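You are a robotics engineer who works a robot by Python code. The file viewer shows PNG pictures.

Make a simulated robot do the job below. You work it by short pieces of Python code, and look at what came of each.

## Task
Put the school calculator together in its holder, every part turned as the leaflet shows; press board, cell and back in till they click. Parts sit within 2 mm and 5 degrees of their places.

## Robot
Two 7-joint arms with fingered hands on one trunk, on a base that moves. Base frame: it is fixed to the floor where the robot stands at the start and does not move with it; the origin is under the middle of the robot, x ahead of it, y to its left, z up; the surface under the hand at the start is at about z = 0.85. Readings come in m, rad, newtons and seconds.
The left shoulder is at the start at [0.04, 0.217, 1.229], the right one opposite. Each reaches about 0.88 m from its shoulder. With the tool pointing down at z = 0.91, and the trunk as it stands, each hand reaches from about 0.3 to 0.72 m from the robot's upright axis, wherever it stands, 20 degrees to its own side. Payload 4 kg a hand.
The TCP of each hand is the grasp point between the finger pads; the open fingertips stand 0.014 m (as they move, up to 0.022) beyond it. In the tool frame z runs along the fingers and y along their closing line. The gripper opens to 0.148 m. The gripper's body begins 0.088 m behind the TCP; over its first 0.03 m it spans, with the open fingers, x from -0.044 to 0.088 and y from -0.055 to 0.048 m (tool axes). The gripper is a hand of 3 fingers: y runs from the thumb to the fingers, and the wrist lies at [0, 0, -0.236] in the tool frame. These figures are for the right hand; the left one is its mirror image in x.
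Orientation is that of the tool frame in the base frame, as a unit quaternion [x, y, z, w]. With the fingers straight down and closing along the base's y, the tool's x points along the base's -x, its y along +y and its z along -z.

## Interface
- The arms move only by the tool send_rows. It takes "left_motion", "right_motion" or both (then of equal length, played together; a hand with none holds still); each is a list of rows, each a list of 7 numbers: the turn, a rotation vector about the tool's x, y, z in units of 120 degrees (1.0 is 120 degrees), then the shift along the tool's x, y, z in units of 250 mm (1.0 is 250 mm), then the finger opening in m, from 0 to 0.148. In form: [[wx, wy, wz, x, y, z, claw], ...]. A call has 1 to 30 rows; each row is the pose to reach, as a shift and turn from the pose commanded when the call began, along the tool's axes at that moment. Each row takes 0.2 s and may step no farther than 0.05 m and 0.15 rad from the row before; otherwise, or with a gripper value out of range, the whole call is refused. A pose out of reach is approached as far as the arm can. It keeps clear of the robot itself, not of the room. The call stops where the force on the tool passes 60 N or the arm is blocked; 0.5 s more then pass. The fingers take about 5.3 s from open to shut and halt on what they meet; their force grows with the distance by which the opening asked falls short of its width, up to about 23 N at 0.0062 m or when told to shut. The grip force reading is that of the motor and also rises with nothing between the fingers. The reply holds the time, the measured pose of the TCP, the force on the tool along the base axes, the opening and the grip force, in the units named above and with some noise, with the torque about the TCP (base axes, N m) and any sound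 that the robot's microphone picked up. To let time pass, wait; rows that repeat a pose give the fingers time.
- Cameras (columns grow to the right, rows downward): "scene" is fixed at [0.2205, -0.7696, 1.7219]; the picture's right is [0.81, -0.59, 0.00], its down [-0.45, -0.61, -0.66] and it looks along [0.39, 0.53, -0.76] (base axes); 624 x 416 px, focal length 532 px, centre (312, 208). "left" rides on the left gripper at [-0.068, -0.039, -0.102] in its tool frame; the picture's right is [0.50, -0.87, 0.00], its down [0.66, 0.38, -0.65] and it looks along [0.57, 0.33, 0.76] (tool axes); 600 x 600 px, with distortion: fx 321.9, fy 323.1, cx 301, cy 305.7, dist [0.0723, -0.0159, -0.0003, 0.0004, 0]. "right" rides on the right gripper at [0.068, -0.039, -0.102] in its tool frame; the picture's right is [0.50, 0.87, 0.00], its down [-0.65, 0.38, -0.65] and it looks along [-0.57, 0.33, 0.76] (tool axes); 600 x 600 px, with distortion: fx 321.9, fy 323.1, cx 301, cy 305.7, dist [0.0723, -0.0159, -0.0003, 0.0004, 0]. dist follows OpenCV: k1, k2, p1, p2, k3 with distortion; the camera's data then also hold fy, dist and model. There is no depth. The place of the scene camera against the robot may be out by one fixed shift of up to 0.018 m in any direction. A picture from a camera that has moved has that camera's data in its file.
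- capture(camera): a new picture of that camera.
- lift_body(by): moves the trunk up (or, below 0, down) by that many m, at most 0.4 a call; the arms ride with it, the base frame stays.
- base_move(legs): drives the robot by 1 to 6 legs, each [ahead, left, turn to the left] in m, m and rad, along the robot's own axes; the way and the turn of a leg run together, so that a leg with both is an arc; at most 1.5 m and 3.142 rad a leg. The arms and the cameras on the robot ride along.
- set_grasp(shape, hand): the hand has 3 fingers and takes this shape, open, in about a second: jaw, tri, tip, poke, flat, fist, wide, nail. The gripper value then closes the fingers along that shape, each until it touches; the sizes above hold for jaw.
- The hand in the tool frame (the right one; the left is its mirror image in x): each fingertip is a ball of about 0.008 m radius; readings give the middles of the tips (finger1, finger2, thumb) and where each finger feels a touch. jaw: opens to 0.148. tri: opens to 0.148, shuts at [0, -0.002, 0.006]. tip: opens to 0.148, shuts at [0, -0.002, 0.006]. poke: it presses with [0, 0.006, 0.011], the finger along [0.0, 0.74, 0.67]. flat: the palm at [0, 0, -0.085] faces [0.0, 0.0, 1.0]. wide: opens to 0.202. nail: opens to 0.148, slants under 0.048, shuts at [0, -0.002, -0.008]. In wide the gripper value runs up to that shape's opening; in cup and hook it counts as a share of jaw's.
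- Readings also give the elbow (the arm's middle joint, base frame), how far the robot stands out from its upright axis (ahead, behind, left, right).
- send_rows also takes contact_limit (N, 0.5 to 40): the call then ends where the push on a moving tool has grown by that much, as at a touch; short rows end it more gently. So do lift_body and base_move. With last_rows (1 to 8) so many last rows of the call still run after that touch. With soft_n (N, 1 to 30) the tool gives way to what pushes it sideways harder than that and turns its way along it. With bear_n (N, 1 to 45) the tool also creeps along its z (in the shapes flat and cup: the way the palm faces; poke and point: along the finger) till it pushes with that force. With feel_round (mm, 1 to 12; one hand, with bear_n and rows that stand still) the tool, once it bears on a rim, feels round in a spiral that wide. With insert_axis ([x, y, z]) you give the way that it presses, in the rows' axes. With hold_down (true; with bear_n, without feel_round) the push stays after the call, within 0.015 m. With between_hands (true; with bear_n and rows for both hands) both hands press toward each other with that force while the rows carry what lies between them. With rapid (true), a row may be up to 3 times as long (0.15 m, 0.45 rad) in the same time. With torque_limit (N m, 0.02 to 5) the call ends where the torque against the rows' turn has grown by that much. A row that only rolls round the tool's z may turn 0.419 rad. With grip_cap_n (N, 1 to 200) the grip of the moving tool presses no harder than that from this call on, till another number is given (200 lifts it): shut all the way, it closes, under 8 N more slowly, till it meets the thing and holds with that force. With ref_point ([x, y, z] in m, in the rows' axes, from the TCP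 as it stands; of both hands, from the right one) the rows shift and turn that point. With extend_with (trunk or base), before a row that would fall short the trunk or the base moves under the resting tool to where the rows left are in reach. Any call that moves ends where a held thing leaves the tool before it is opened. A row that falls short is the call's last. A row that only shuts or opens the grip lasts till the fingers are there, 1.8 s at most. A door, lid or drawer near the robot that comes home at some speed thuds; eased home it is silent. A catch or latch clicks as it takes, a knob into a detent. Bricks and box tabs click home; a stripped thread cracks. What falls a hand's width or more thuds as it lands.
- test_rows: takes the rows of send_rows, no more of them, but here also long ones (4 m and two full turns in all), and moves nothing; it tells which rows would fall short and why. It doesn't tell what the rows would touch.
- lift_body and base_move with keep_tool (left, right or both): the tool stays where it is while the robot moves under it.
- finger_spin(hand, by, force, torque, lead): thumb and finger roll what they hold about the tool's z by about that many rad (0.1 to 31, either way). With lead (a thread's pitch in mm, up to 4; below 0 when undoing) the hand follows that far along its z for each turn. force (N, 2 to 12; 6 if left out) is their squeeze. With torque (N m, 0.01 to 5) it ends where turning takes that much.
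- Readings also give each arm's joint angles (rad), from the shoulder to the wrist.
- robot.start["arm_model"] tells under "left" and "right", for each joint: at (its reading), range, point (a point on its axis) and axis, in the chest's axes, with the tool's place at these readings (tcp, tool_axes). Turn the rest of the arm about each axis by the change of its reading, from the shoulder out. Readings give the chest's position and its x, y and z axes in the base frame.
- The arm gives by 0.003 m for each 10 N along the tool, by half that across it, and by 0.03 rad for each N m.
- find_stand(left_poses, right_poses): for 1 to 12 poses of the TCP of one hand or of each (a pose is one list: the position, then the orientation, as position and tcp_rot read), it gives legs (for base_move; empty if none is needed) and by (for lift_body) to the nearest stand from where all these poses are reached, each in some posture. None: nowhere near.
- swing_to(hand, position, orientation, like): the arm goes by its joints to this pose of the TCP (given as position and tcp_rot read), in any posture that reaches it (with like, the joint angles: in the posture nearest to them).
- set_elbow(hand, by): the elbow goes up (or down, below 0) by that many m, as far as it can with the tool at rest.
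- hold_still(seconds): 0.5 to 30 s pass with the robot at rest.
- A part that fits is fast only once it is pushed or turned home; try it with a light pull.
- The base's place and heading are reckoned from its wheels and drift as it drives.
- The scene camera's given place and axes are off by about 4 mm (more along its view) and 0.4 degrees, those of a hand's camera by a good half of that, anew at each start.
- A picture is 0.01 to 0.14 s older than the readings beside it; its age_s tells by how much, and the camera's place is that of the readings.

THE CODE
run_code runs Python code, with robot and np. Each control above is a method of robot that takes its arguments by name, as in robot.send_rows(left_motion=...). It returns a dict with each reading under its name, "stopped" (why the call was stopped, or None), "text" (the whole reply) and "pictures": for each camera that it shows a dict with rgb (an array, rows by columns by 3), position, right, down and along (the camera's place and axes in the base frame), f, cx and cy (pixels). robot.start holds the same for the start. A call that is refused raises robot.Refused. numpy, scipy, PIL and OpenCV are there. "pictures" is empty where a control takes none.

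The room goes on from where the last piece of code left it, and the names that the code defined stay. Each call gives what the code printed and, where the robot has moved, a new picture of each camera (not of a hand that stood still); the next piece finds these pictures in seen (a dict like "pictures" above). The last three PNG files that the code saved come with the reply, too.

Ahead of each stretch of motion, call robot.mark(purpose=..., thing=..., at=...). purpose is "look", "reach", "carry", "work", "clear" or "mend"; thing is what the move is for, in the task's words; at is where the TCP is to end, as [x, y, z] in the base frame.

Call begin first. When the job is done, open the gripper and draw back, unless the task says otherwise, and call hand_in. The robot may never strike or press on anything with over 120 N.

Request:
begin()

```text
The code runs in /workdir/runs/start0.
t: 0.0
left_position: [0.4821, 0.0919, 1.1924]
left_tcp_rot: [0.0, 1.0, 0.0, -0.001]
left_ft_force: [0.0, 0.3, 0.3]
left_ft_torque: [0.0, 0.02, 0.02]
left_width: 0.1481
left_grip_force: 0.0
left_shape: jaw
left_fingertips: [[-0.071, 0.0413, 0.0063], [0.0712, 0.0417, 0.006], [-0.0005, -0.082, 0.0064]]
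left_joint angles: [2.032, 0.421, -1.616, 1.597, -1.866, 2.101, -1.093]
left_elbow: [0.349, 0.3389, 1.3805]
right_position: [0.3516, -0.2839, 1.1486]
right_tcp_rot: [0.0, 1.0, 0.0, 0.0]
right_ft_force: [-0.1, -0.2, 0.2]
right_ft_torque: [-0.01, 0.0, -0.04]
right_width: 0.1477
right_grip_force: 0.2
right_shape: jaw
right_fingertips: [[0.0711, 0.0411, 0.006], [-0.0712, 0.0405, 0.0063], [-0.0001, -0.0819, 0.0058]]
right_joint angles: [1.803, 1.052, -1.26, 2.208, -2.098, 2.44, 1.874]
right_elbow: [0.2377, -0.5203, 1.2849]
trunk travel left (down, up): [-0.399, 0.106]
robot x, y, heading: [0.0009, -0.0025, -0.001]
stands out: [0.576, 0.276, 0.402, 0.591]
chest position: [0.0068, -0.0014, 1.229]
chest axes: [[1.0, 0.0, -0.0042], [0.0, 1.0, 0.001], [0.0042, -0.001, 1.0]]
at 0 s; pictures: scene, right, left
```

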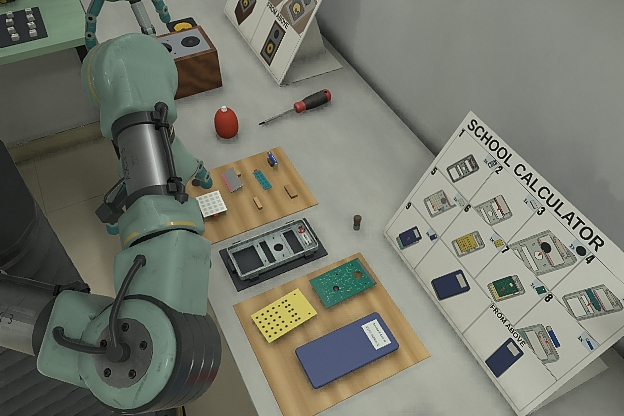

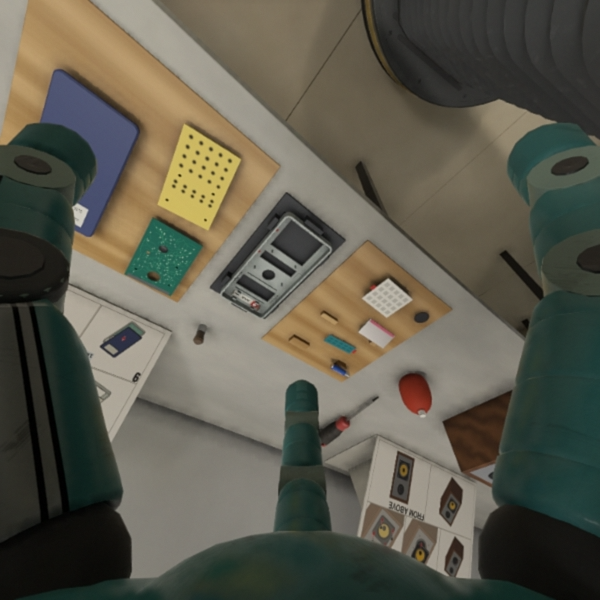

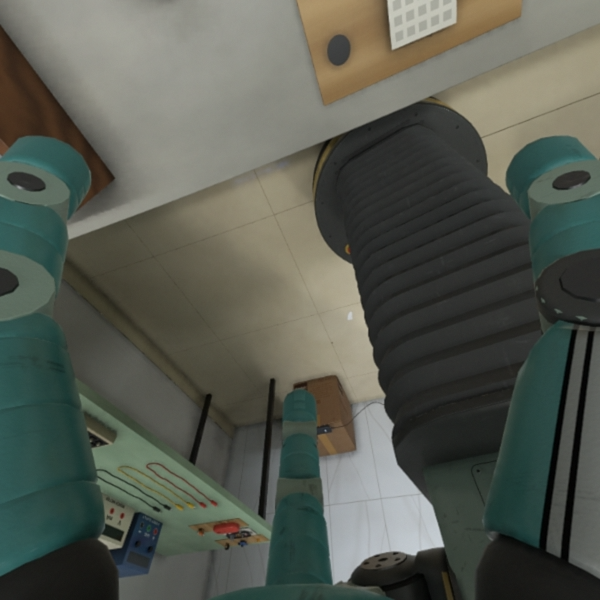

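```python
from PIL import Image
import cv2, os
print(robot.start.keys())
P=robot.start['pictures']
for k,v in P.items():
    print(k,{a:b for a,b in v.items() if a!='rgb'})
def crop(img,box,s,name):
    im=Image.fromarray(img).crop(box)
    im=im.resize((int(im.width*s),int(im.height*s)),Image.LANCZOS); im.save(name)
crop(P['scene']['rgb'],(380,100,624,416),4,'a.png')
crop(P['scene']['rgb'],(180,130,440,416),4,'b.png')
crop(P['right']['rgb'],(190,170,470,400),4,'c.png')
print(robot.start['arm_model'])
print([m for m in dir(robot) if not m.startswith('_')])
```

```text
dict_keys(['stopped', 'text', 't', 'left_position', 'left_tcp_rot', 'left_ft_force', 'left_ft_torque', 'left_width', 'left_grip_force', 'left_shape', 'left_fingertips', 'left_joint angles', 'left_elbow', 'right_position', 'right_tcp_rot', 'right_ft_force', 'right_ft_torque', 'right_width', 'right_grip_force', 'right_shape', 'right_fingertips', 'right_joint angles', 'right_elbow', 'trunk travel left (down, up)', 'robot x, y, heading', 'stands out', 'chest position', 'chest axes', 'pictures', 'arm_model'])
scene {'position': array([ 0.2205, -0.7696,  1.7219]), 'right': array([ 0.8062, -0.5917,  0.    ]), 'down': array([-0.4471, -0.6092, -0.655 ]), 'along': array([ 0.3875,  0.528 , -0.7556]), 'f': 532.1, 'cx': 312.0, 'cy': 208.0, 'age_s': 0.032}
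right {'position': array([ 0.2845, -0.3223,  1.2512]), 'right': array([-0.5003,  0.8658,  0.0037]), 'down': array([0.6563, 0.3765, 0.6539]), 'along': array([ 0.5647,  0.3296, -0.7567]), 'f': 321.9, 'cx': 301.0, 'cy': 305.7, 'fy': 323.1, 'dist': array([ 0.0723, -0.0159, -0.0003,  0.0004,  0.    ]), 'model': 'radial', 'age_s': 0.041}
left {'position': array([0.5492, 0.052 , 1.2931]), 'right': array([-0.4993, -0.8665,  0.0017]), 'down': array([-0.6541,  0.3782,  0.6551]), 'along': array([-0.5683,  0.3259, -0.7555]), 'f': 321.9, 'cx': 301.0, 'cy': 305.7, 'fy': 323.1, 'dist': array([ 0.0723, -0.0159, -0.0003,  0.0004,  0.    ]), 'model': 'radial', 'age_s': 0.044}
{'left': {'at': [2.03191, 0.42062, -1.61548, 1.59767, -1.86523, 2.10103, -1.09223], 'range': [[-1.15192, 2.96706], [-0.40143, 2.56563], [-2.56563, 2.56563], [0.03491, 2.51327], [-2.86234, 2.86234], [-2.86234, 2.86234], [-3.00197, 3.00197]], 'point': [[0.0348, 0.1477, 0.0008], [0.0348, 0.2178, 0.0008], [0.1242, 0.2626, 0.0456], [0.3443, 0.3397, 0.1545], [0.4014, 0.2692, 0.1788], [0.4699, 0.095, 0.2039], [0.4703, 0.0949, 0.1489]], 'axis': [[0.0, -1.0, 0.001], [-0.4487, 0.0009, 0.8937], [-0.8158, -0.4088, -0.4092], [0.4319, 0.0399, -0.901], [-0.3626, 0.9224, -0.133], [0.3944, 0.7696, 0.5021], [-0.0074, 0.0013, 1.0]], 'slides': [False, False, False, False, False, False, False], 'tcp': [0.4716, 0.0947, -0.0318], 'tool_axes': [[-1.0, -0.001, -0.0074], [-0.001, 1.0, -0.0013], [0.0074, -0.0013, -1.0]]}, 'right': {'at': [1.8024, 1.05174, -1.25943, 2.20837, -2.09771, 2.44084, 1.87518], 'range': [[-1.15192, 2.96706], [-0.40143, 2.56563], [-2.56563, 2.56563], [0.03491, 2.51327], [-2.86234, 2.86234], [-2.86234, 2.86234], [-3.00197, 3.00197]], 'point': [[0.0348, -0.1452, 0.0011], [0.0348, -0.2153, 0.0012], [0.0877, -0.3104, 0.014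], [0.233, -0.5182, 0.0586], [0.2845, -0.451, 0.099], [0.3414, -0.2817, 0.1604], [0.3418, -0.2817, 0.1054]], 'axis': [[0.0, -1.0, 0.001], [0.2336, -0.001, -0.9723], [0.4823, -0.8682, 0.1167], [-0.4811, -0.1511, 0.8636], [0.3013, 0.8966, 0.3247], [-0.2561, 0.8259, -0.5024], [0.0071, -0.0004, -1.0]], 'slides': [False, False, False, False, False, False, False], 'tcp': [0.3431, -0.2818, -0.0753], 'tool_axes': [[-1.0, 0.0, -0.0071], [0.0, 1.0, -0.0005], [0.0071, -0.0004, -1.0]]}}
['Refused', 'start']
at 0 s; pictures: a.png, b.png, c.png
```

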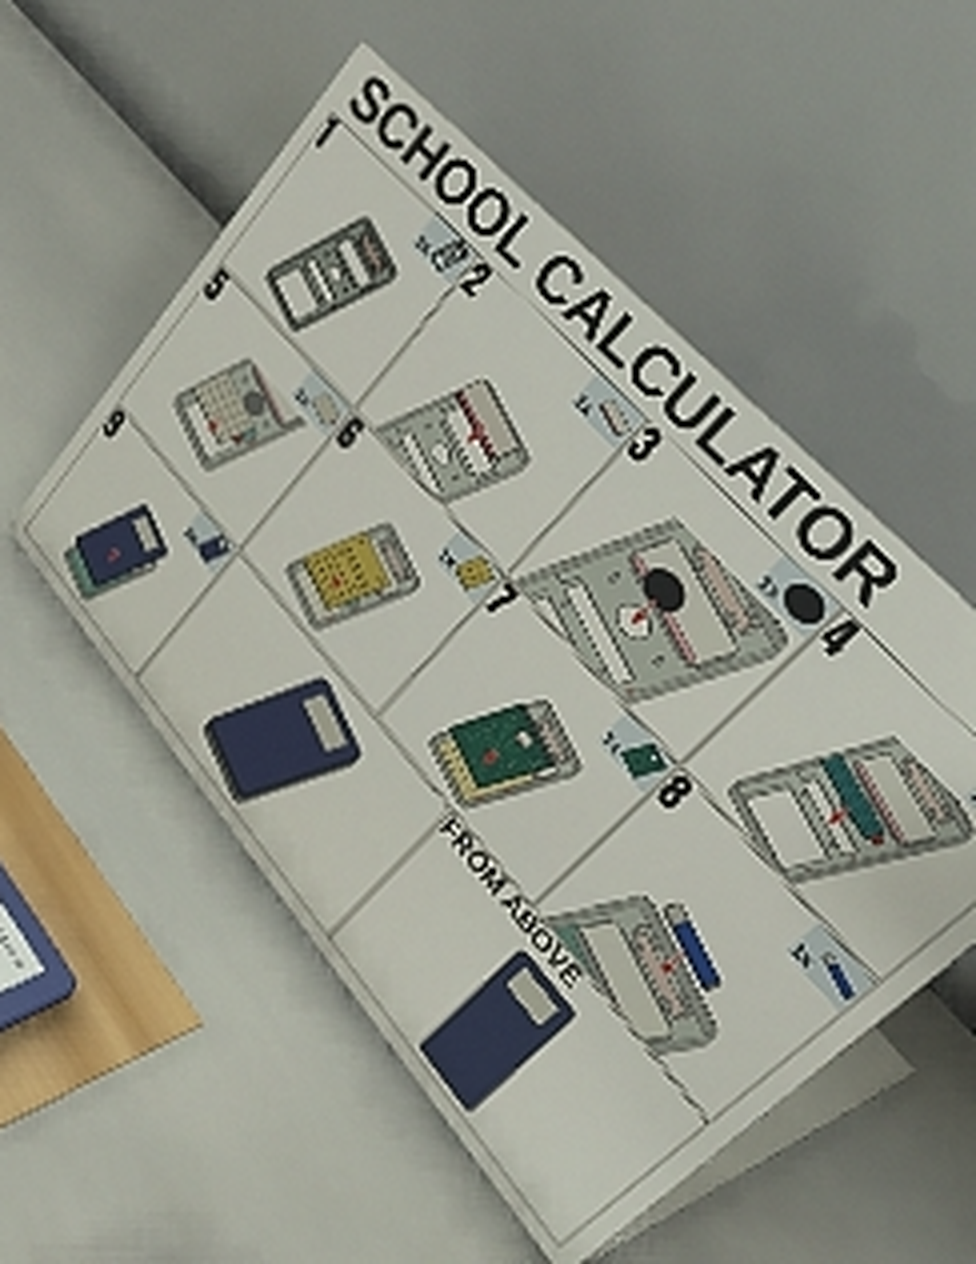

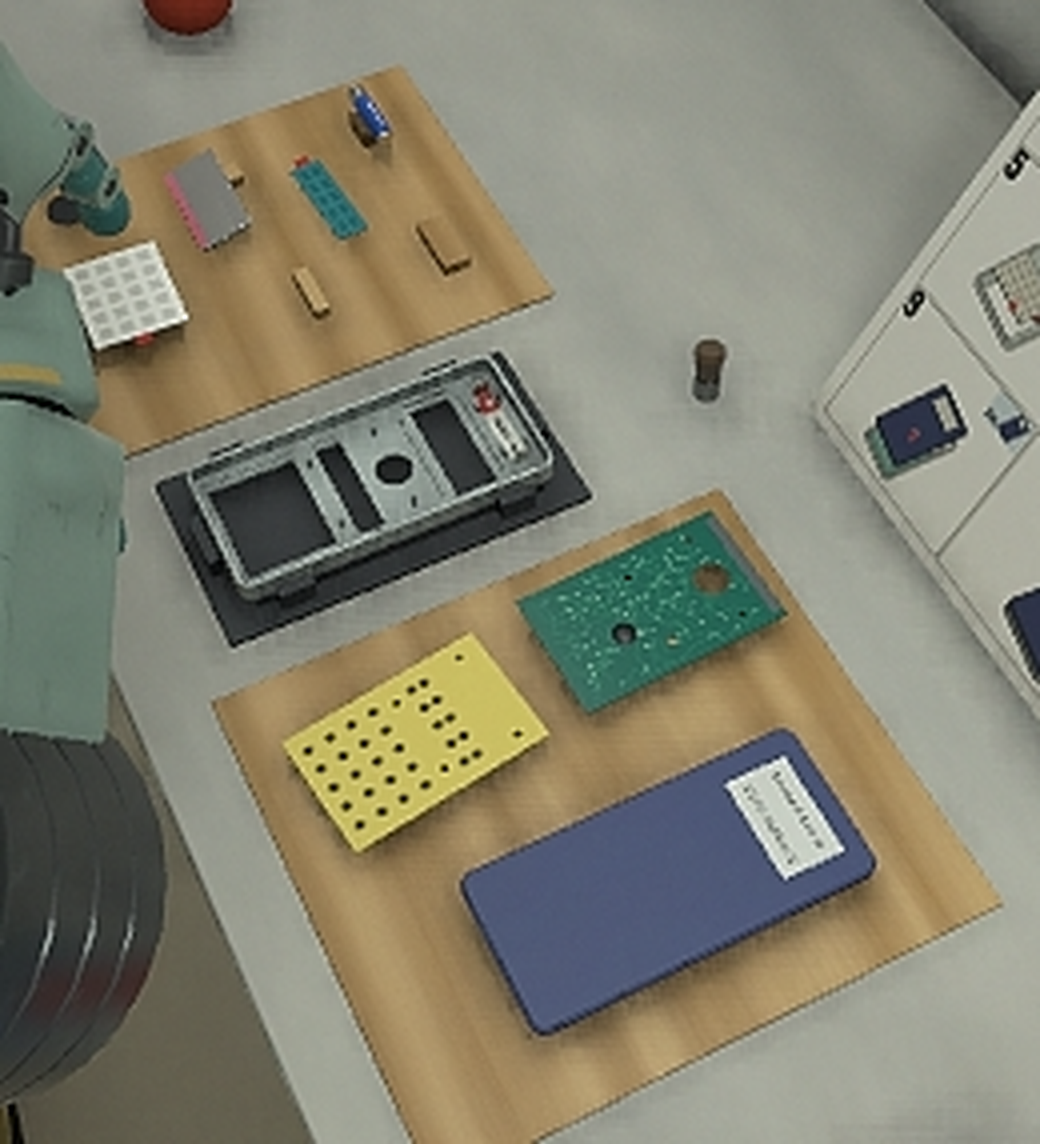

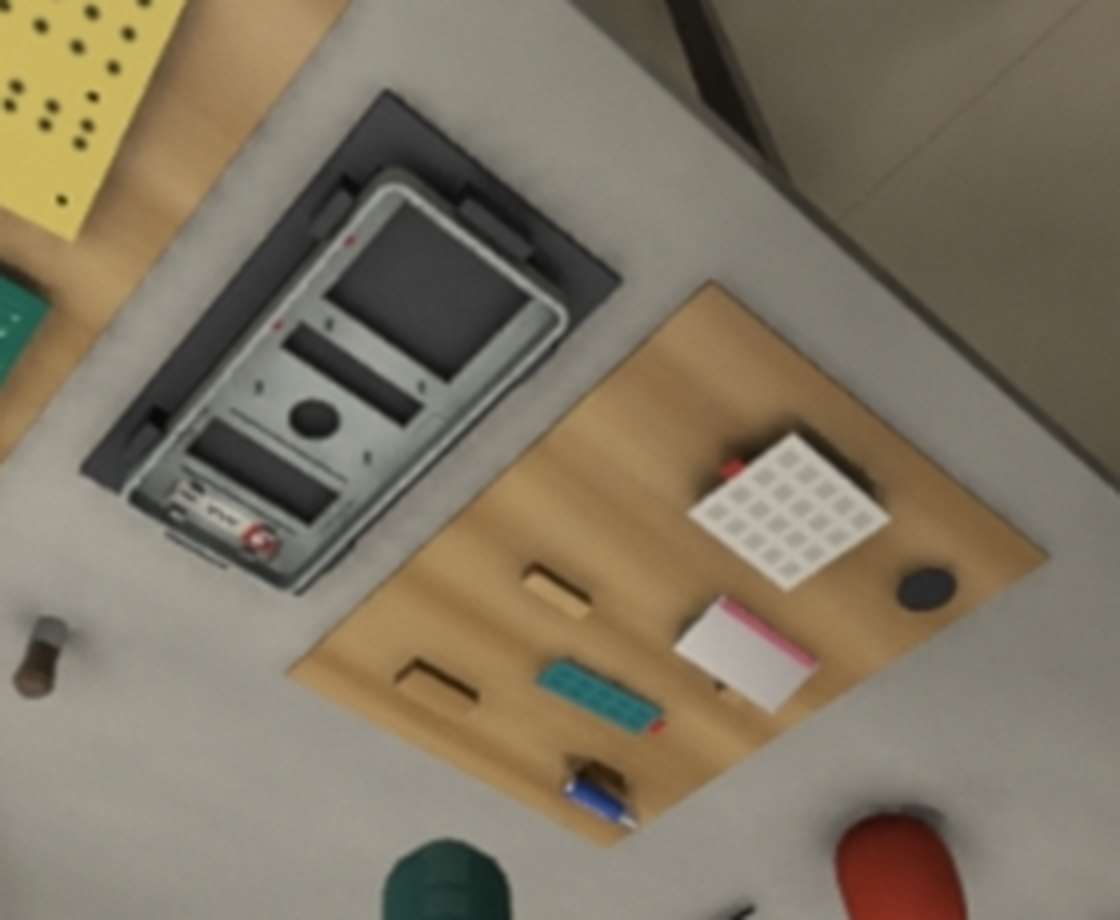

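```python
from scipy.spatial.transform import Rotation as R
def cap(cam,n=6):
    acc=[];
    for i in range(n):
        r=robot.capture(camera=cam); p=r['pictures'][cam]; acc.append(p['rgb'].astype(np.float32))
        if i==0: ps=[]
        ps.append(p)
    q=dict(p)
    for k in ('position','right','down','along'): q[k]=np.mean([x[k] for x in ps],0)
    q['rgb']=np.clip(np.mean(acc,0)+.5,0,255).astype(np.uint8); q['f32']=np.mean(acc,0)
    return q
r=robot.capture(camera='scene'); print(r['text'])
S0=cap('scene',12); R0=cap('right',12); L0=cap('left',8)
def proj(c,X):
    X=np.atleast_2d(np.array(X,float))-c['position']
    z=X@c['along']; x=X@c['right']/z; y=X@c['down']/z
    if 'dist' in c:
        k1,k2,p1,p2,k3=c['dist']; r2=x*x+y*y; d=1+k1*r2+k2*r2*r2+k3*r2**3
        x,y=x*d+2*p1*x*y+p2*(r2+2*x*x), y*d+p1*(r2+2*y*y)+2*p2*x*y
    return np.stack([c['cx']+c['f']*x,c['cy']+c.get('fy',c['f'])*y],1)
def ray(c,uv):
    u,v=uv
    if 'dist' in c:
        K=np.array([[c['f'],0,c['cx']],[0,c['fy'],c['cy']],[0,0,1]])
        x,y=cv2.undistortPoints(np.array([[[u,v]]],float),K,np.array(c['dist']))[0,0]
    else: x,y=(u-c['cx'])/c['f'],(v-c['cy'])/c['f']
    d=c['right']*x+c['down']*y+c['along']; return d/np.linalg.norm(d)
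def onz(c,uv,z):
    d=ray(c,uv); return c['position']+d*(z-c['position'][2])/d[2]
def tri(obs):
    A=np.zeros((3,3));b=np.zeros(3)
    for c,uv in obs:
        d=ray(c,uv);M=np.eye(3)-np.outer(d,d);A+=M;b+=M@c['position']
    X=np.linalg.solve(A,b)
    return X,[np.round(proj(c,X)[0]-uv,1) for c,uv in obs]
def ortho(c,x0,x1,y0,y1,z,res=0.0003,name=None,grid=0.01):
    # up = +x, left = +y
    xs=np.arange(x1,x0,-res); ys=np.arange(y1,y0,-res)
    Xg,Yg=np.meshgrid(xs,ys,indexing='ij')
    uv=proj(c,np.stack([Xg.ravel(),Yg.ravel(),np.full(Xg.size,z)],1)).astype(np.float32)
    im=cv2.remap(c['rgb'],uv[:,0].reshape(Xg.shape),uv[:,1].reshape(Xg.shape),cv2.INTER_CUBIC)
    im=np.ascontiguousarray(im)
    if grid:
        for x in np.arange(np.ceil(x0/grid)*grid,x1,grid):
            i=int(round((x1-x)/res)); cv2.line(im,(0,i),(8,i),(255,255,0),1); cv2.putText(im,'%.0f'%(x*1000),(10,i+4),0,0.4,(255,255,0),1)
        for y in np.arange(np.ceil(y0/grid)*grid,y1,grid):
            j=int(round((y1-y)/res)); cv2.line(im,(j,0),(j,8),(255,255,0),1); cv2.putText(im,'%.0f'%(y*1000),(j-15,20),0,0.35,(255,255,0),1)
    if name: Image.fromarray(im).save(name)
    return im
# leaflet rectification
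src=np.float32([[380+362/4,100+42/4],[380+976/4+34,100+640/4+33],[380+560/4,100+1270/4],[380+18/4,100+525/4]])
crop(S0['rgb'],(380,100,624,416),4,'a.png')
crop(S0['rgb'],(180,130,340,300),7,'b.png')
crop(R0['rgb'],(190,170,470,400),4,'c.png')
```

```text
taken
at 0 s; pictures: a.png, b.png, c.png
```

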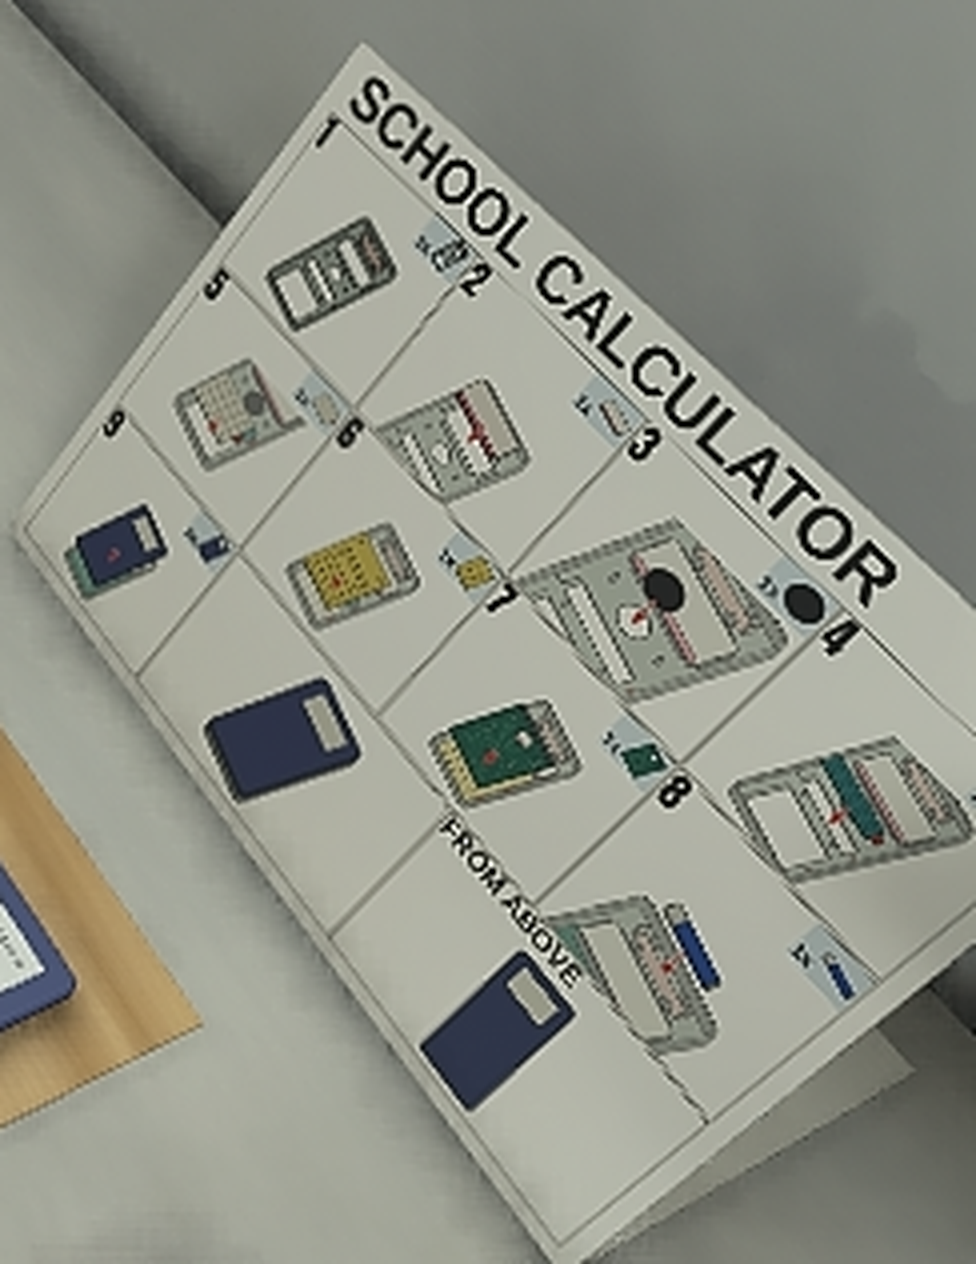

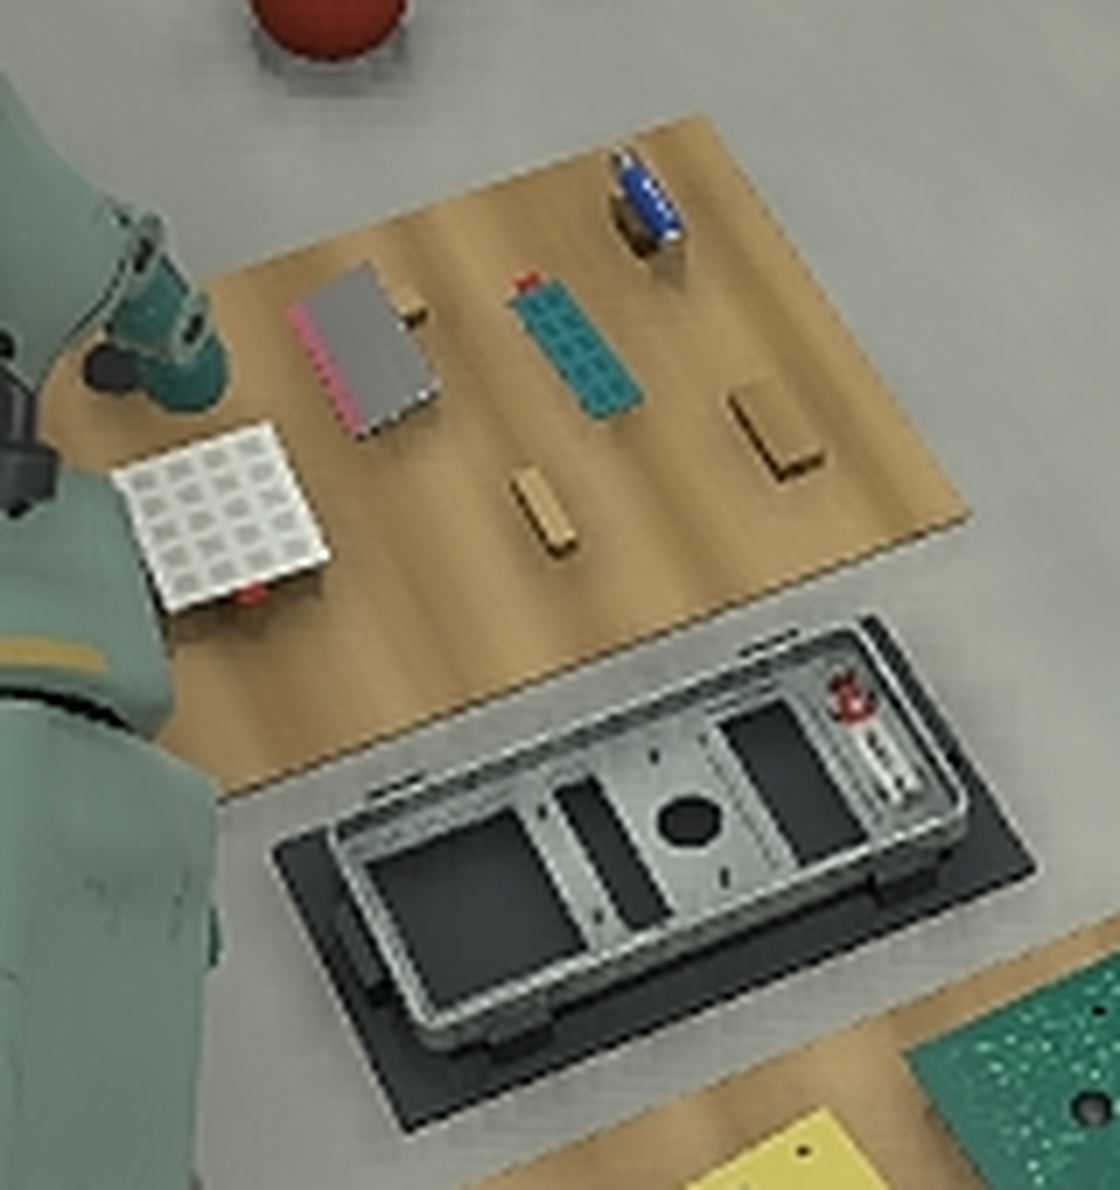

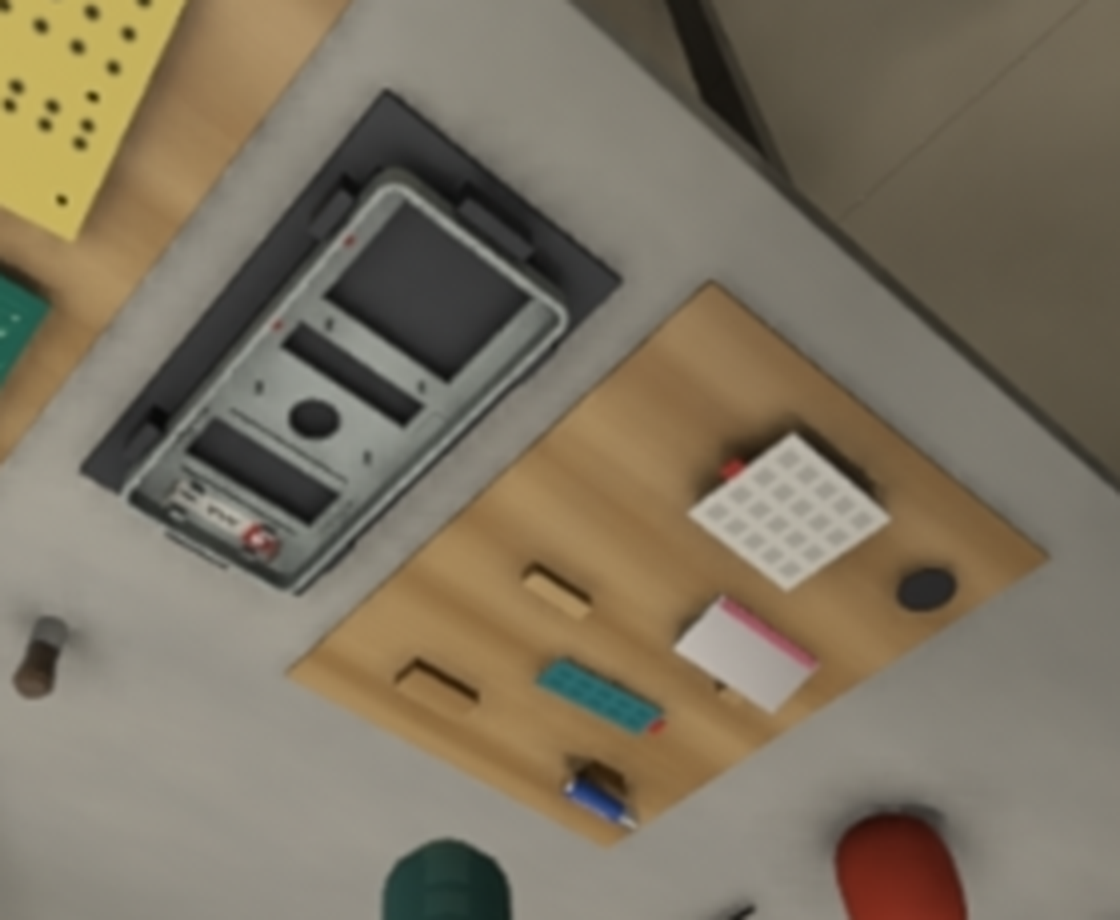

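```python
def sb(u,v): return (180+u/7-.5,130+v/7-.5)
def rc(u,v): return (190+u/4-.5,170+v/4-.5)
pairs={
'tray far right':(sb(970,515),rc(286,673)),
'tray far left':(sb(702,115),rc(608,848)),
'holder near right':(sb(408,1133),rc(387,90)),
'holder near left':(sb(272,847),rc(622,280)),
'holder far right':(sb(1037,870),rc(80,468)),
'hole':(sb(688,821),rc(314,419)),
'win nl':(sb(366,862),rc(531,299)),
'win fl':(sb(516,808),rc(448,382)),
'win fr':(sb(587,950),rc(326,296)),
'white fr':(sb(331,556),rc(689,513)),
'white fl':(sb(270,424),rc(787,591)),
'white nr':(sb(171,613),rc(794,433)),
'disp nl':(sb(288,305),rc(818,663)),
'disp nr':(sb(355,436),rc(724,596)),
'disp fl':(sb(368,260),rc(772,711)),
'disp fr':(sb(438,391),rc(675,648)),
'teal nr':(sb(598,420),rc(563,659)),
'teal fr':(sb(643,400),rc(538,684)),
'teal tab':(sb(528,281),rc(657,726)),
'disc':(sb(113,368),rc(926,589)),
'cell':(sb(648,200),rc(598,801)),
'blk1':(sb(546,505),rc(557,594)),
'blk2':(sb(778,422),rc(436,691)),
}
for k,(a,b) in pairs.items():
    X,e=tri([(S0,a),(R0,b)]); print(k,X.round(4),e)
ortho(S0,0.33,0.72,-0.52,0.05,0.86,res=0.0005,name='a.png',grid=0.02)
ortho(R0,0.33,0.72,-0.52,0.05,0.86,res=0.0005,name='b.png',grid=0.02)
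crop(L0['rgb'],(280,0,540,130),4,'c.png')
```

```text
tray far right [ 0.6737 -0.1741  0.8671] [array([0. , 2.3]), array([0.9, 2.7])]
tray far left [0.7116 0.0246 0.8629] [array([1. , 2.6]), array([2. , 2.7])]
holder near right [ 0.4223 -0.2613  0.8745] [array([-0.2,  0.3]), array([-0.1,  0.6])]
holder near left [ 0.4346 -0.17    0.8892] [array([-0.6,  1.2]), array([-0.2,  2. ])]
holder far right [ 0.6096 -0.2903  0.8677] [array([-0.4,  1.7]), array([0.4, 2.2])]
hole [ 0.5331 -0.2295  0.8863] [array([-0.4,  1.5]), array([0.2, 2.1])]
win nl [ 0.4518 -0.1933  0.8943] [array([-0.5,  1.1]), array([-0.1,  1.7])]
win fl [ 0.4971 -0.1969  0.8858] [array([-0.4,  1.4]), array([0.2, 2.1])]
win fr [ 0.4877 -0.2479  0.8854] [array([-0.4,  1. ]), array([0. , 1.6])]
white fr [ 0.5    -0.0927  0.8917] [array([-0.1,  2.2]), array([0.9, 3. ])]
white fl [ 0.5137 -0.0339  0.8887] [array([0.4, 2.2]), array([1.5, 2.7])]
white nr [ 0.4499 -0.0888  0.8988] [array([-0.3,  1.8]), array([0.5, 2.6])]
disp nl [0.549  0.0179 0.8742] [array([0.9, 2.8]), array([2.4, 3.3])]
disp nr [ 0.5354 -0.0451  0.8782] [array([0.3, 2.4]), array([1.5, 3. ])]
disp fl [0.5778 0.0157 0.8795] [array([1. , 2.7]), array([2.3, 3.1])]
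disp fr [ 0.5634 -0.0493  0.8848] [array([0.4, 2.3]), array([1.5, 2.8])]
teal nr [ 0.6024 -0.0773  0.8715] [array([0.3, 2.2]), array([1.2, 2.5])]
teal fr [ 0.617  -0.0809  0.8752] [array([0.3, 1.9]), array([1.1, 2.3])]
teal tab [ 0.6166 -0.0165  0.873 ] [array([0.7, 2.7]), array([1.9, 3.1])]
disc [0.4863 0.0125 0.8894] [array([0.9, 2.7]), array([2.5, 3.3])]
cell [ 0.663  -0.0173  0.8831] [array([0.8, 2.7]), array([2., 3.])]
blk1 [ 0.5659 -0.1053  0.8809] [array([0.1, 2.4]), array([1.1, 3. ])]
blk2 [ 0.6441 -0.1153  0.8754] [array([0.2, 2.7]), array([1.3, 3.1])]
at 0 s; pictures: a.png, b.png, c.png
```

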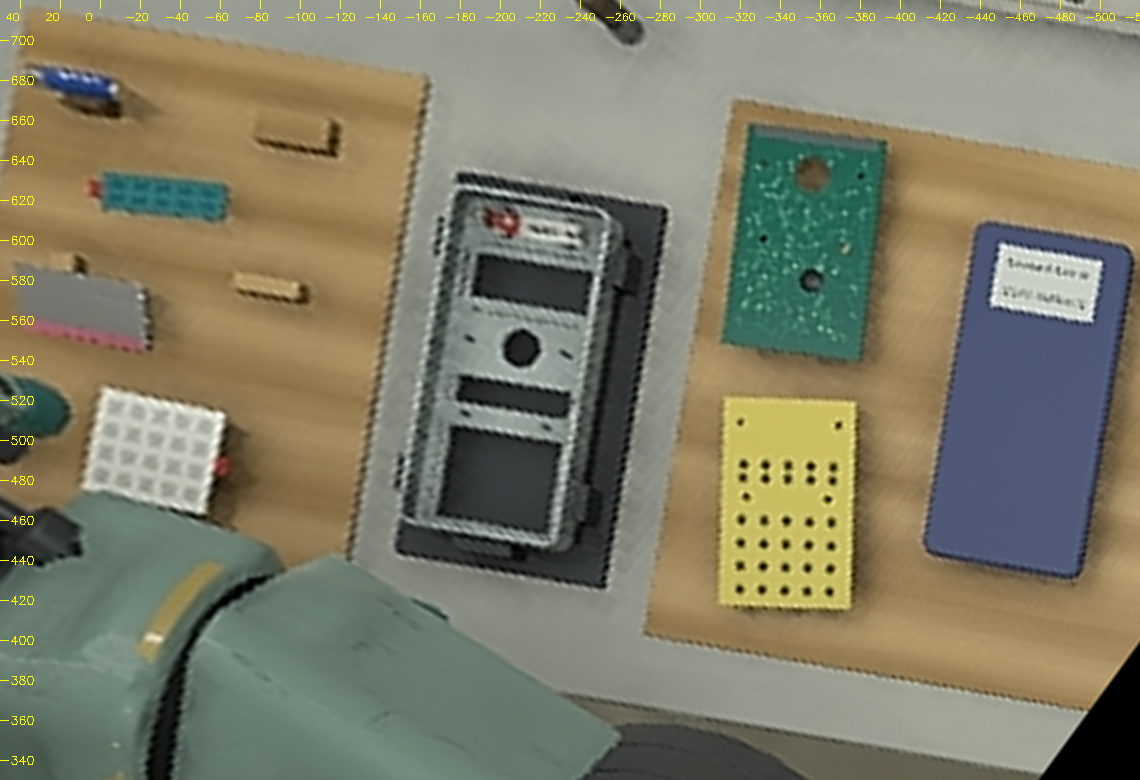

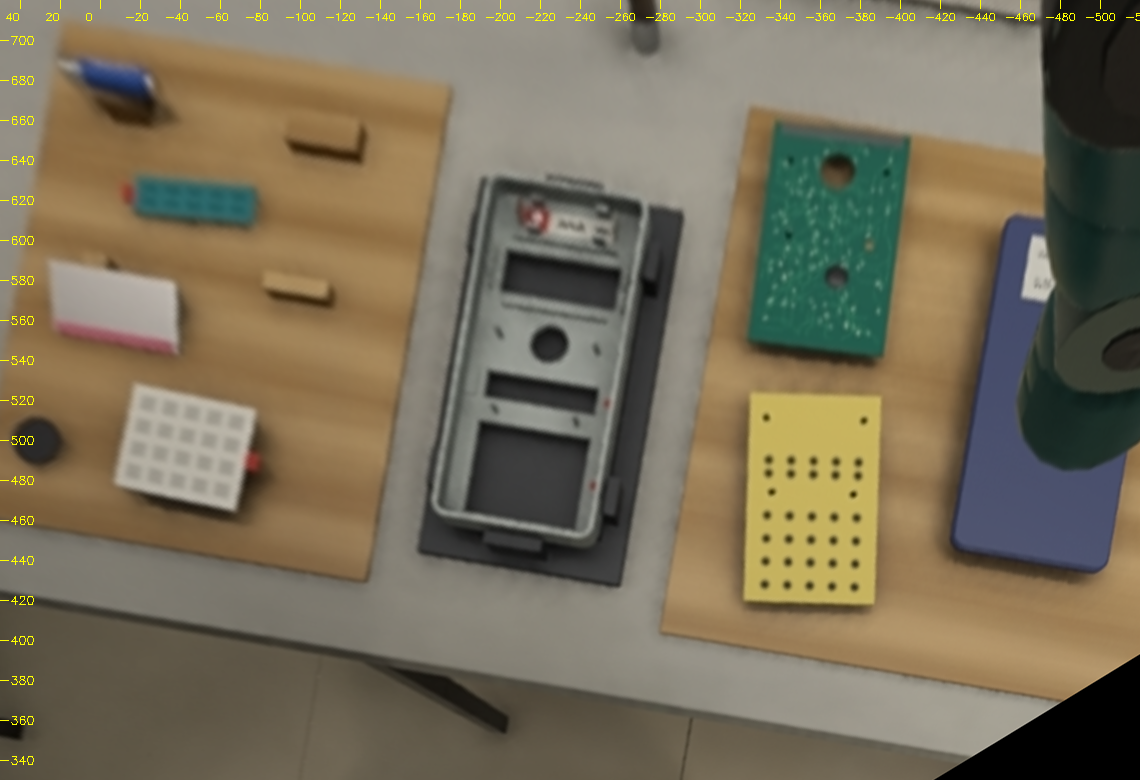

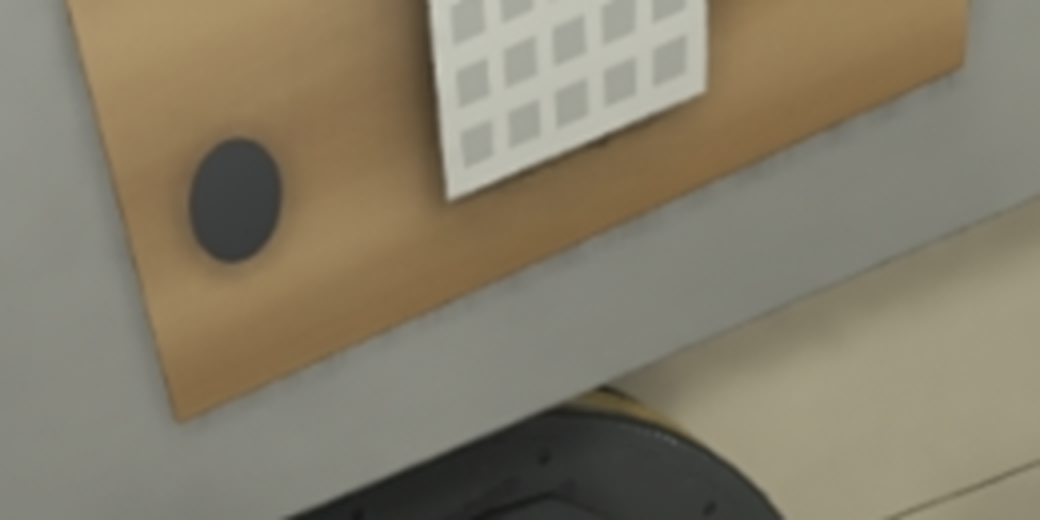

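```python
def sa(u,v): return (380+u/4-.5,100+v/4-.5)
# grid crossings of leaflet (col,row)
gp={(0,0):sa(337,117),(0,3):sa(24,528),(1,3):sa(137,676),(2,3):sa(330,936),(1,1):sa(345,430),(1,2):sa(238,548),(4,3):sa(560,1243),(4,2):sa(709,1122),(4,1):sa(879,982)}
src=np.float32([gp[(0,0)],gp[(0,3)],gp[(4,3)],gp[(4,1)]]); 
cw,ch=400,330
dst=np.float32([[20,60],[20,60+3*ch],[20+4*cw,60+3*ch],[20+4*cw,60+ch]])
H=cv2.getPerspectiveTransform(src,dst)
im=cv2.warpPerspective(S0['rgb'],H,(4*cw+40,3*ch+80),flags=cv2.INTER_LANCZOS4)
Image.fromarray(im).save('a.png')
def Rpsi(psi):
    p=np.radians(psi); y=np.array([np.cos(p),np.sin(p),0]); z=np.array([0,0,-1.]); return R.from_matrix(np.stack([np.cross(y,z),y,z],1))
poses=[[*p,*Rpsi(a).as_quat()] for p,a in [((.675,-.01,.87),171),((.5,.03,.865),171),((.62,-.05,.865),175),((.62,-.05,.865),355),((.52,-.22,.875),351),((.52,-.22,.875),171),((.52,-.475,.87),81),((.47,-.355,.87),89),((.6,-.365,.87),83),((.675,-.01,.95),171)]]
print(robot.find_stand(right_poses=[[float(x) for x in p] for p in poses])['text'])
for uv in [(360,162),(385,212),(503,253),(540,295)]: print(onz(R0,uv,0))
for uv in [(365,0),(385,70),(440,106)]: print(onz(R0,uv,0.2))
```

```text
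legs: [[0.15, 0.075, 0.0]]
by: 0.0
[0.50918502 0.06295016 0.        ]
[0.61251455 0.26802086 0.        ]
[0.51028534 0.84226126 0.        ]
[0.58245087 1.19434679 0.        ]
[ 0.19009269 -0.20178387  0.2       ]
[ 0.2644472  -0.07814807  0.2       ]
[0.25147751 0.10518677 0.2       ]
at 0 s; pictures: scene, a.png
```

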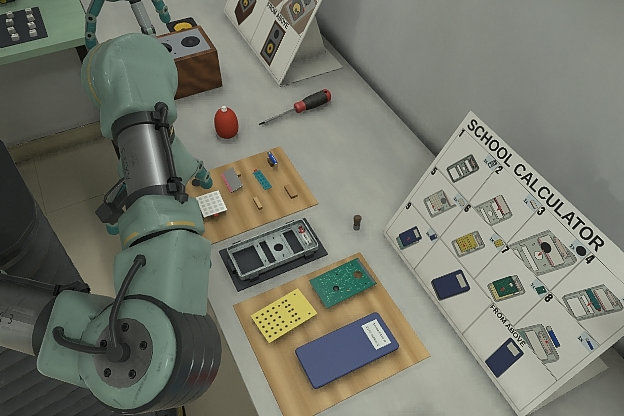

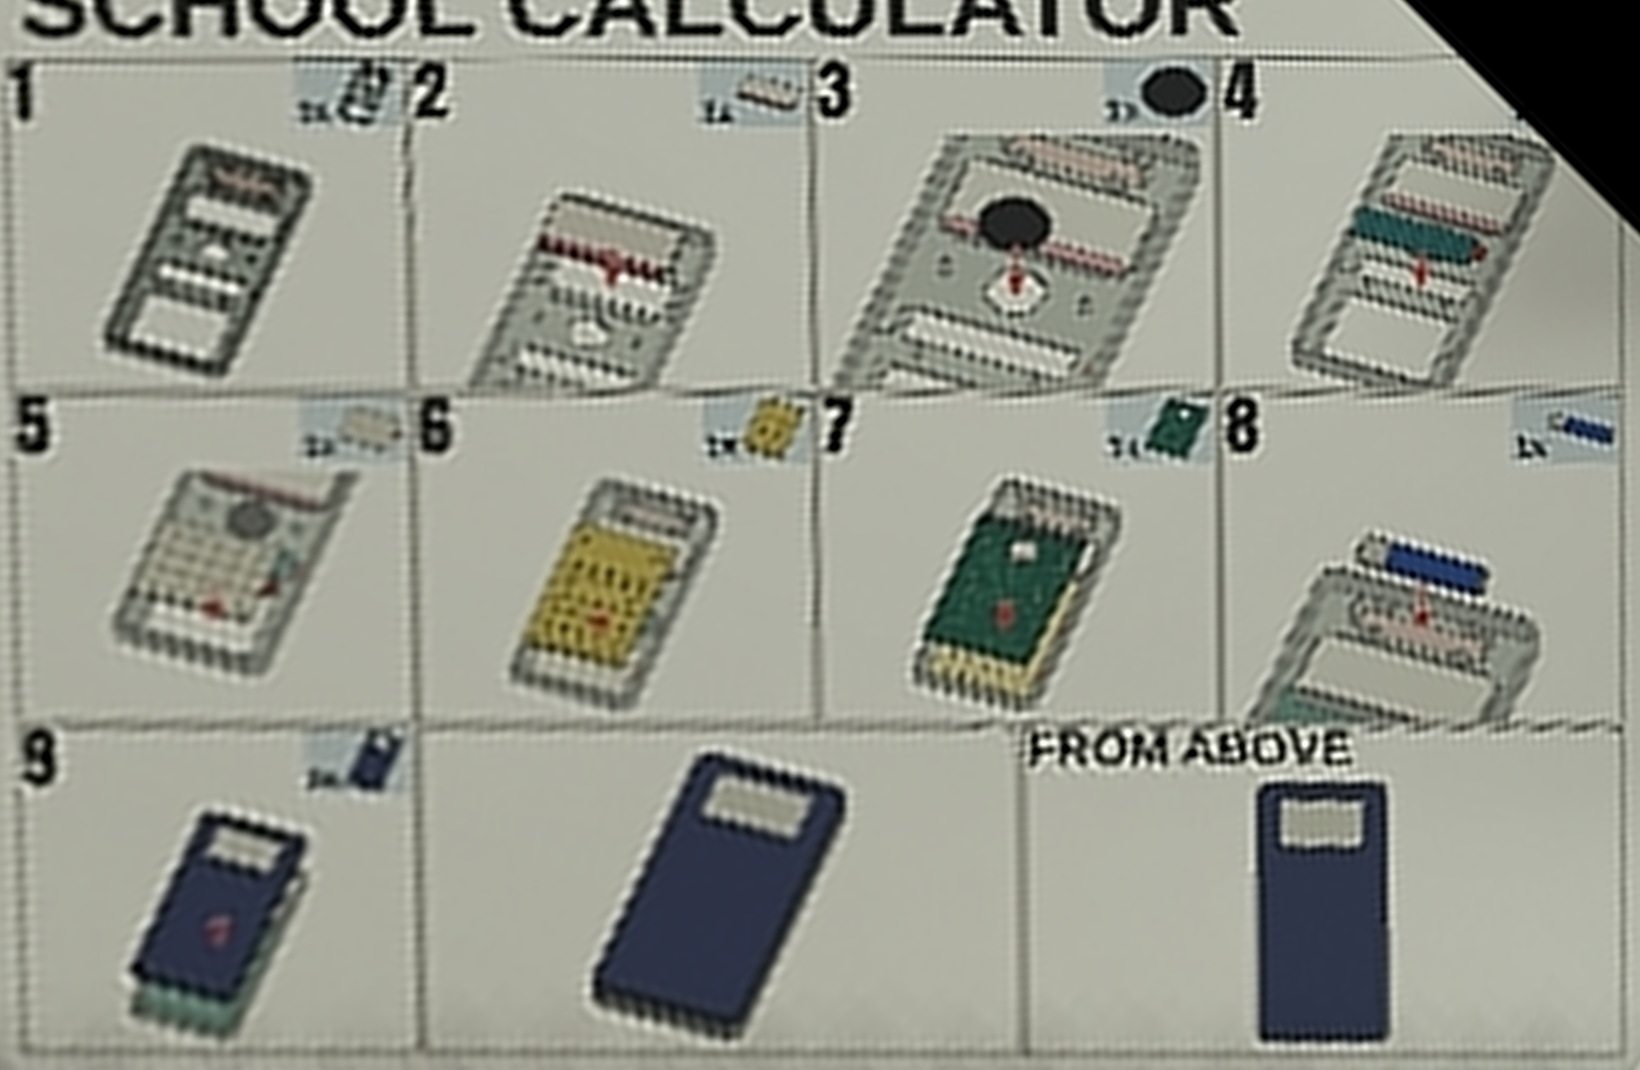

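```python
from scipy.optimize import least_squares
AM=robot.start['arm_model']
def fk(h,q,chest):
    m=AM[h]; Rr=np.eye(3); t=np.zeros(3); pts=[]
    for i in range(7):
        a=np.array(m['axis'][i]);a/=np.linalg.norm(a);p=np.array(m['point'][i])
        pts.append(Rr@p+t+chest)
        Ri=R.from_rotvec(a*(q[i]-m['at'][i])).as_matrix()
        t=Rr@(p-Ri@p)+t; Rr=Rr@Ri
    return Rr@np.array(m['tcp'])+t+chest, Rr@np.array(m['tool_axes']).T, pts
def ik(h,p,Rt,q0,chest):
    rg=np.array(AM[h]['range'])
    def f(q):
        pp,RR,_=fk(h,q,chest)
        return np.r_[(pp-p)*1000,R.from_matrix(RR@Rt.as_matrix().T).as_rotvec()*200,(q-q0)*0.5]
    s=least_squares(f,np.clip(q0,rg[:,0]+.011,rg[:,1]-.011),bounds=(rg[:,0]+.01,rg[:,1]-.01))
    return s.x,np.linalg.norm(s.fun[:6])
for off in [(0.1,0.04)]:
    chest=np.array([0.0068+off[0],off[1],1.229]); print(off)
    for p,a in [((.675,-.01,.87),171),((.675,-.01,.96),171),((.5,.03,.865),171),((.62,-.05,.865),175),((.62,-.05,.865),355),((.52,-.22,.875),351),((.52,-.22,.875),171),((.48,-.22,.875),171),((.52,-.475,.87),81),((.47,-.355,.87),89),((.6,-.365,.87),83),((.5,-.22,.87),81),((.52,-.22,.875),-9),((.62,-.05,.865),-5)]:
        q0=np.array(AM['right']['at']); q0[6]-=np.radians(a-90)
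        q,e=ik('right',np.array(p),Rpsi(a),q0,chest); print(p,a,q.round(2),round(e,2))
# things around
for nm,s,r in [('bulb top',(223,109),(421,412)),('peg top',(357,218),(198.5,340))]:
    print(nm,tri([(S0,s),(R0,r)]))
for uv in [(222,86),(178,99)]: print('box',onz(S0,uv,0.85))
for uv in [(384,231),(520,416),(280,85)]: print('leaflet foot',onz(S0,uv,0.85))
```

```text
(0.1, 0.04)
(0.675, -0.01, 0.87) 171 [ 1.27  0.2  -1.44  1.17 -2.44  1.84  0.53] 0.0
(0.675, -0.01, 0.96) 171 [ 1.43  0.23 -1.43  1.25 -2.39  1.99  0.5 ] 0.0
(0.5, 0.03, 0.865) 171 [ 1.13  0.28 -1.46  1.88 -2.67  2.07  1.02] 0.0
(0.62, -0.05, 0.865) 175 [ 1.22  0.39 -1.43  1.52 -2.5   1.89  0.59] 0.0
(0.62, -0.05, 0.865) 355 [ 1.22  0.39 -1.43  1.52 -2.5   1.89 -2.55] 0.0
(0.52, -0.22, 0.875) 351 [ 1.14  0.93 -1.41  2.02 -2.46  1.84 -2.49] 0.0
(0.52, -0.22, 0.875) 171 [ 1.14  0.93 -1.41  2.02 -2.46  1.84  0.66] 0.0
(0.48, -0.22, 0.875) 171 [ 1.11  0.99 -1.41  2.17 -2.49  1.84  0.75] 0.0
(0.52, -0.475, 0.87) 81 [ 1.2   1.31 -1.5   1.58 -2.12  1.52  1.57] 0.0
(0.47, -0.355, 0.87) 89 [ 1.17  1.3  -1.52  2.04 -2.29  1.57  1.89] 0.0
(0.6, -0.365, 0.87) 83 [ 1.2   1.02 -1.42  1.52 -2.26  1.68  1.68] 0.0
(0.5, -0.22, 0.87) 81 [ 1.11  0.96 -1.41  2.09 -2.48  1.83  2.27] 0.0
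(0.52, -0.22, 0.875) -9 [ 0.68  0.78 -0.65  1.86 -2.85  2.43  2.99] 46.92
(0.62, -0.05, 0.865) -5 [ 1.06  0.25 -1.01  1.19 -2.85  2.32  2.99] 56.98
bulb top (array([0.64131903, 0.14789627, 0.92724069]), [array([2.2, 2.4]), array([3.8, 2.6])])
peg top (array([ 0.69954027, -0.27025864,  0.89406121]), [array([-0.1,  1.8]), array([0.6, 2.2])])
box [0.7298098  0.33609003 0.85      ]
box [0.60783169 0.35538386 0.85      ]
leaflet foot [ 0.75133224 -0.30067589  0.85      ]
leaflet foot [ 0.67545636 -0.71912617  0.85      ]
leaflet foot [0.85887493 0.24692079 0.85      ]
at 0 s; pictures: none, as the robot has not moved
```

```python
robot.mark(purpose="reach",thing="display",at=[0.452,-0.244,1.149])
last=robot.base_move(legs=[[0.10,0.04,0.0]])
print(last['text'])
R1=cap('right',8); L1=cap('left',8); S1=cap('scene',8)
```

```text
t: 2.1
left_position: [0.5801, 0.1318, 1.193]
left_tcp_rot: [0.0, 1.0, 0.001, 0.0]
left_ft_force: [-0.1, -0.1, -0.1]
left_ft_torque: [0.02, 0.01, 0.0]
left_width: 0.1481
left_grip_force: 0.2
left_shape: jaw
left_fingertips: [[-0.071, 0.0413, 0.0063], [0.0712, 0.0417, 0.006], [-0.0005, -0.082, 0.0064]]
left_joint angles: [2.033, 0.421, -1.616, 1.599, -1.864, 2.101, -1.091]
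left_elbow: [0.4518, 0.3797, 1.3834]
right_position: [0.4516, -0.2449, 1.1484]
right_tcp_rot: [-0.001, 1.0, 0.001, 0.001]
right_ft_force: [-0.6, -0.8, 0.2]
right_ft_torque: [0.04, 0.03, 0.02]
right_width: 0.1477
right_grip_force: 0.1
right_shape: jaw
right_fingertips: [[0.0711, 0.0411, 0.006], [-0.0712, 0.0405, 0.0063], [-0.0001, -0.0819, 0.0058]]
right_joint angles: [1.801, 1.054, -1.258, 2.21, -2.096, 2.44, 1.876]
right_elbow: [0.3411, -0.4759, 1.2837]
trunk travel left (down, up): [-0.399, 0.106]
robot x, y, heading: [0.0991, 0.0414, 0.002]
stands out: [0.575, 0.276, 0.401, 0.592]
chest position: [0.1042, 0.0382, 1.2277]
chest axes: [[1.0, 0.0012, -0.0031], [-0.0012, 1.0, 0.0014], [0.0031, -0.0014, 1.0]]
at 2 s; pictures: scene, right, left
```

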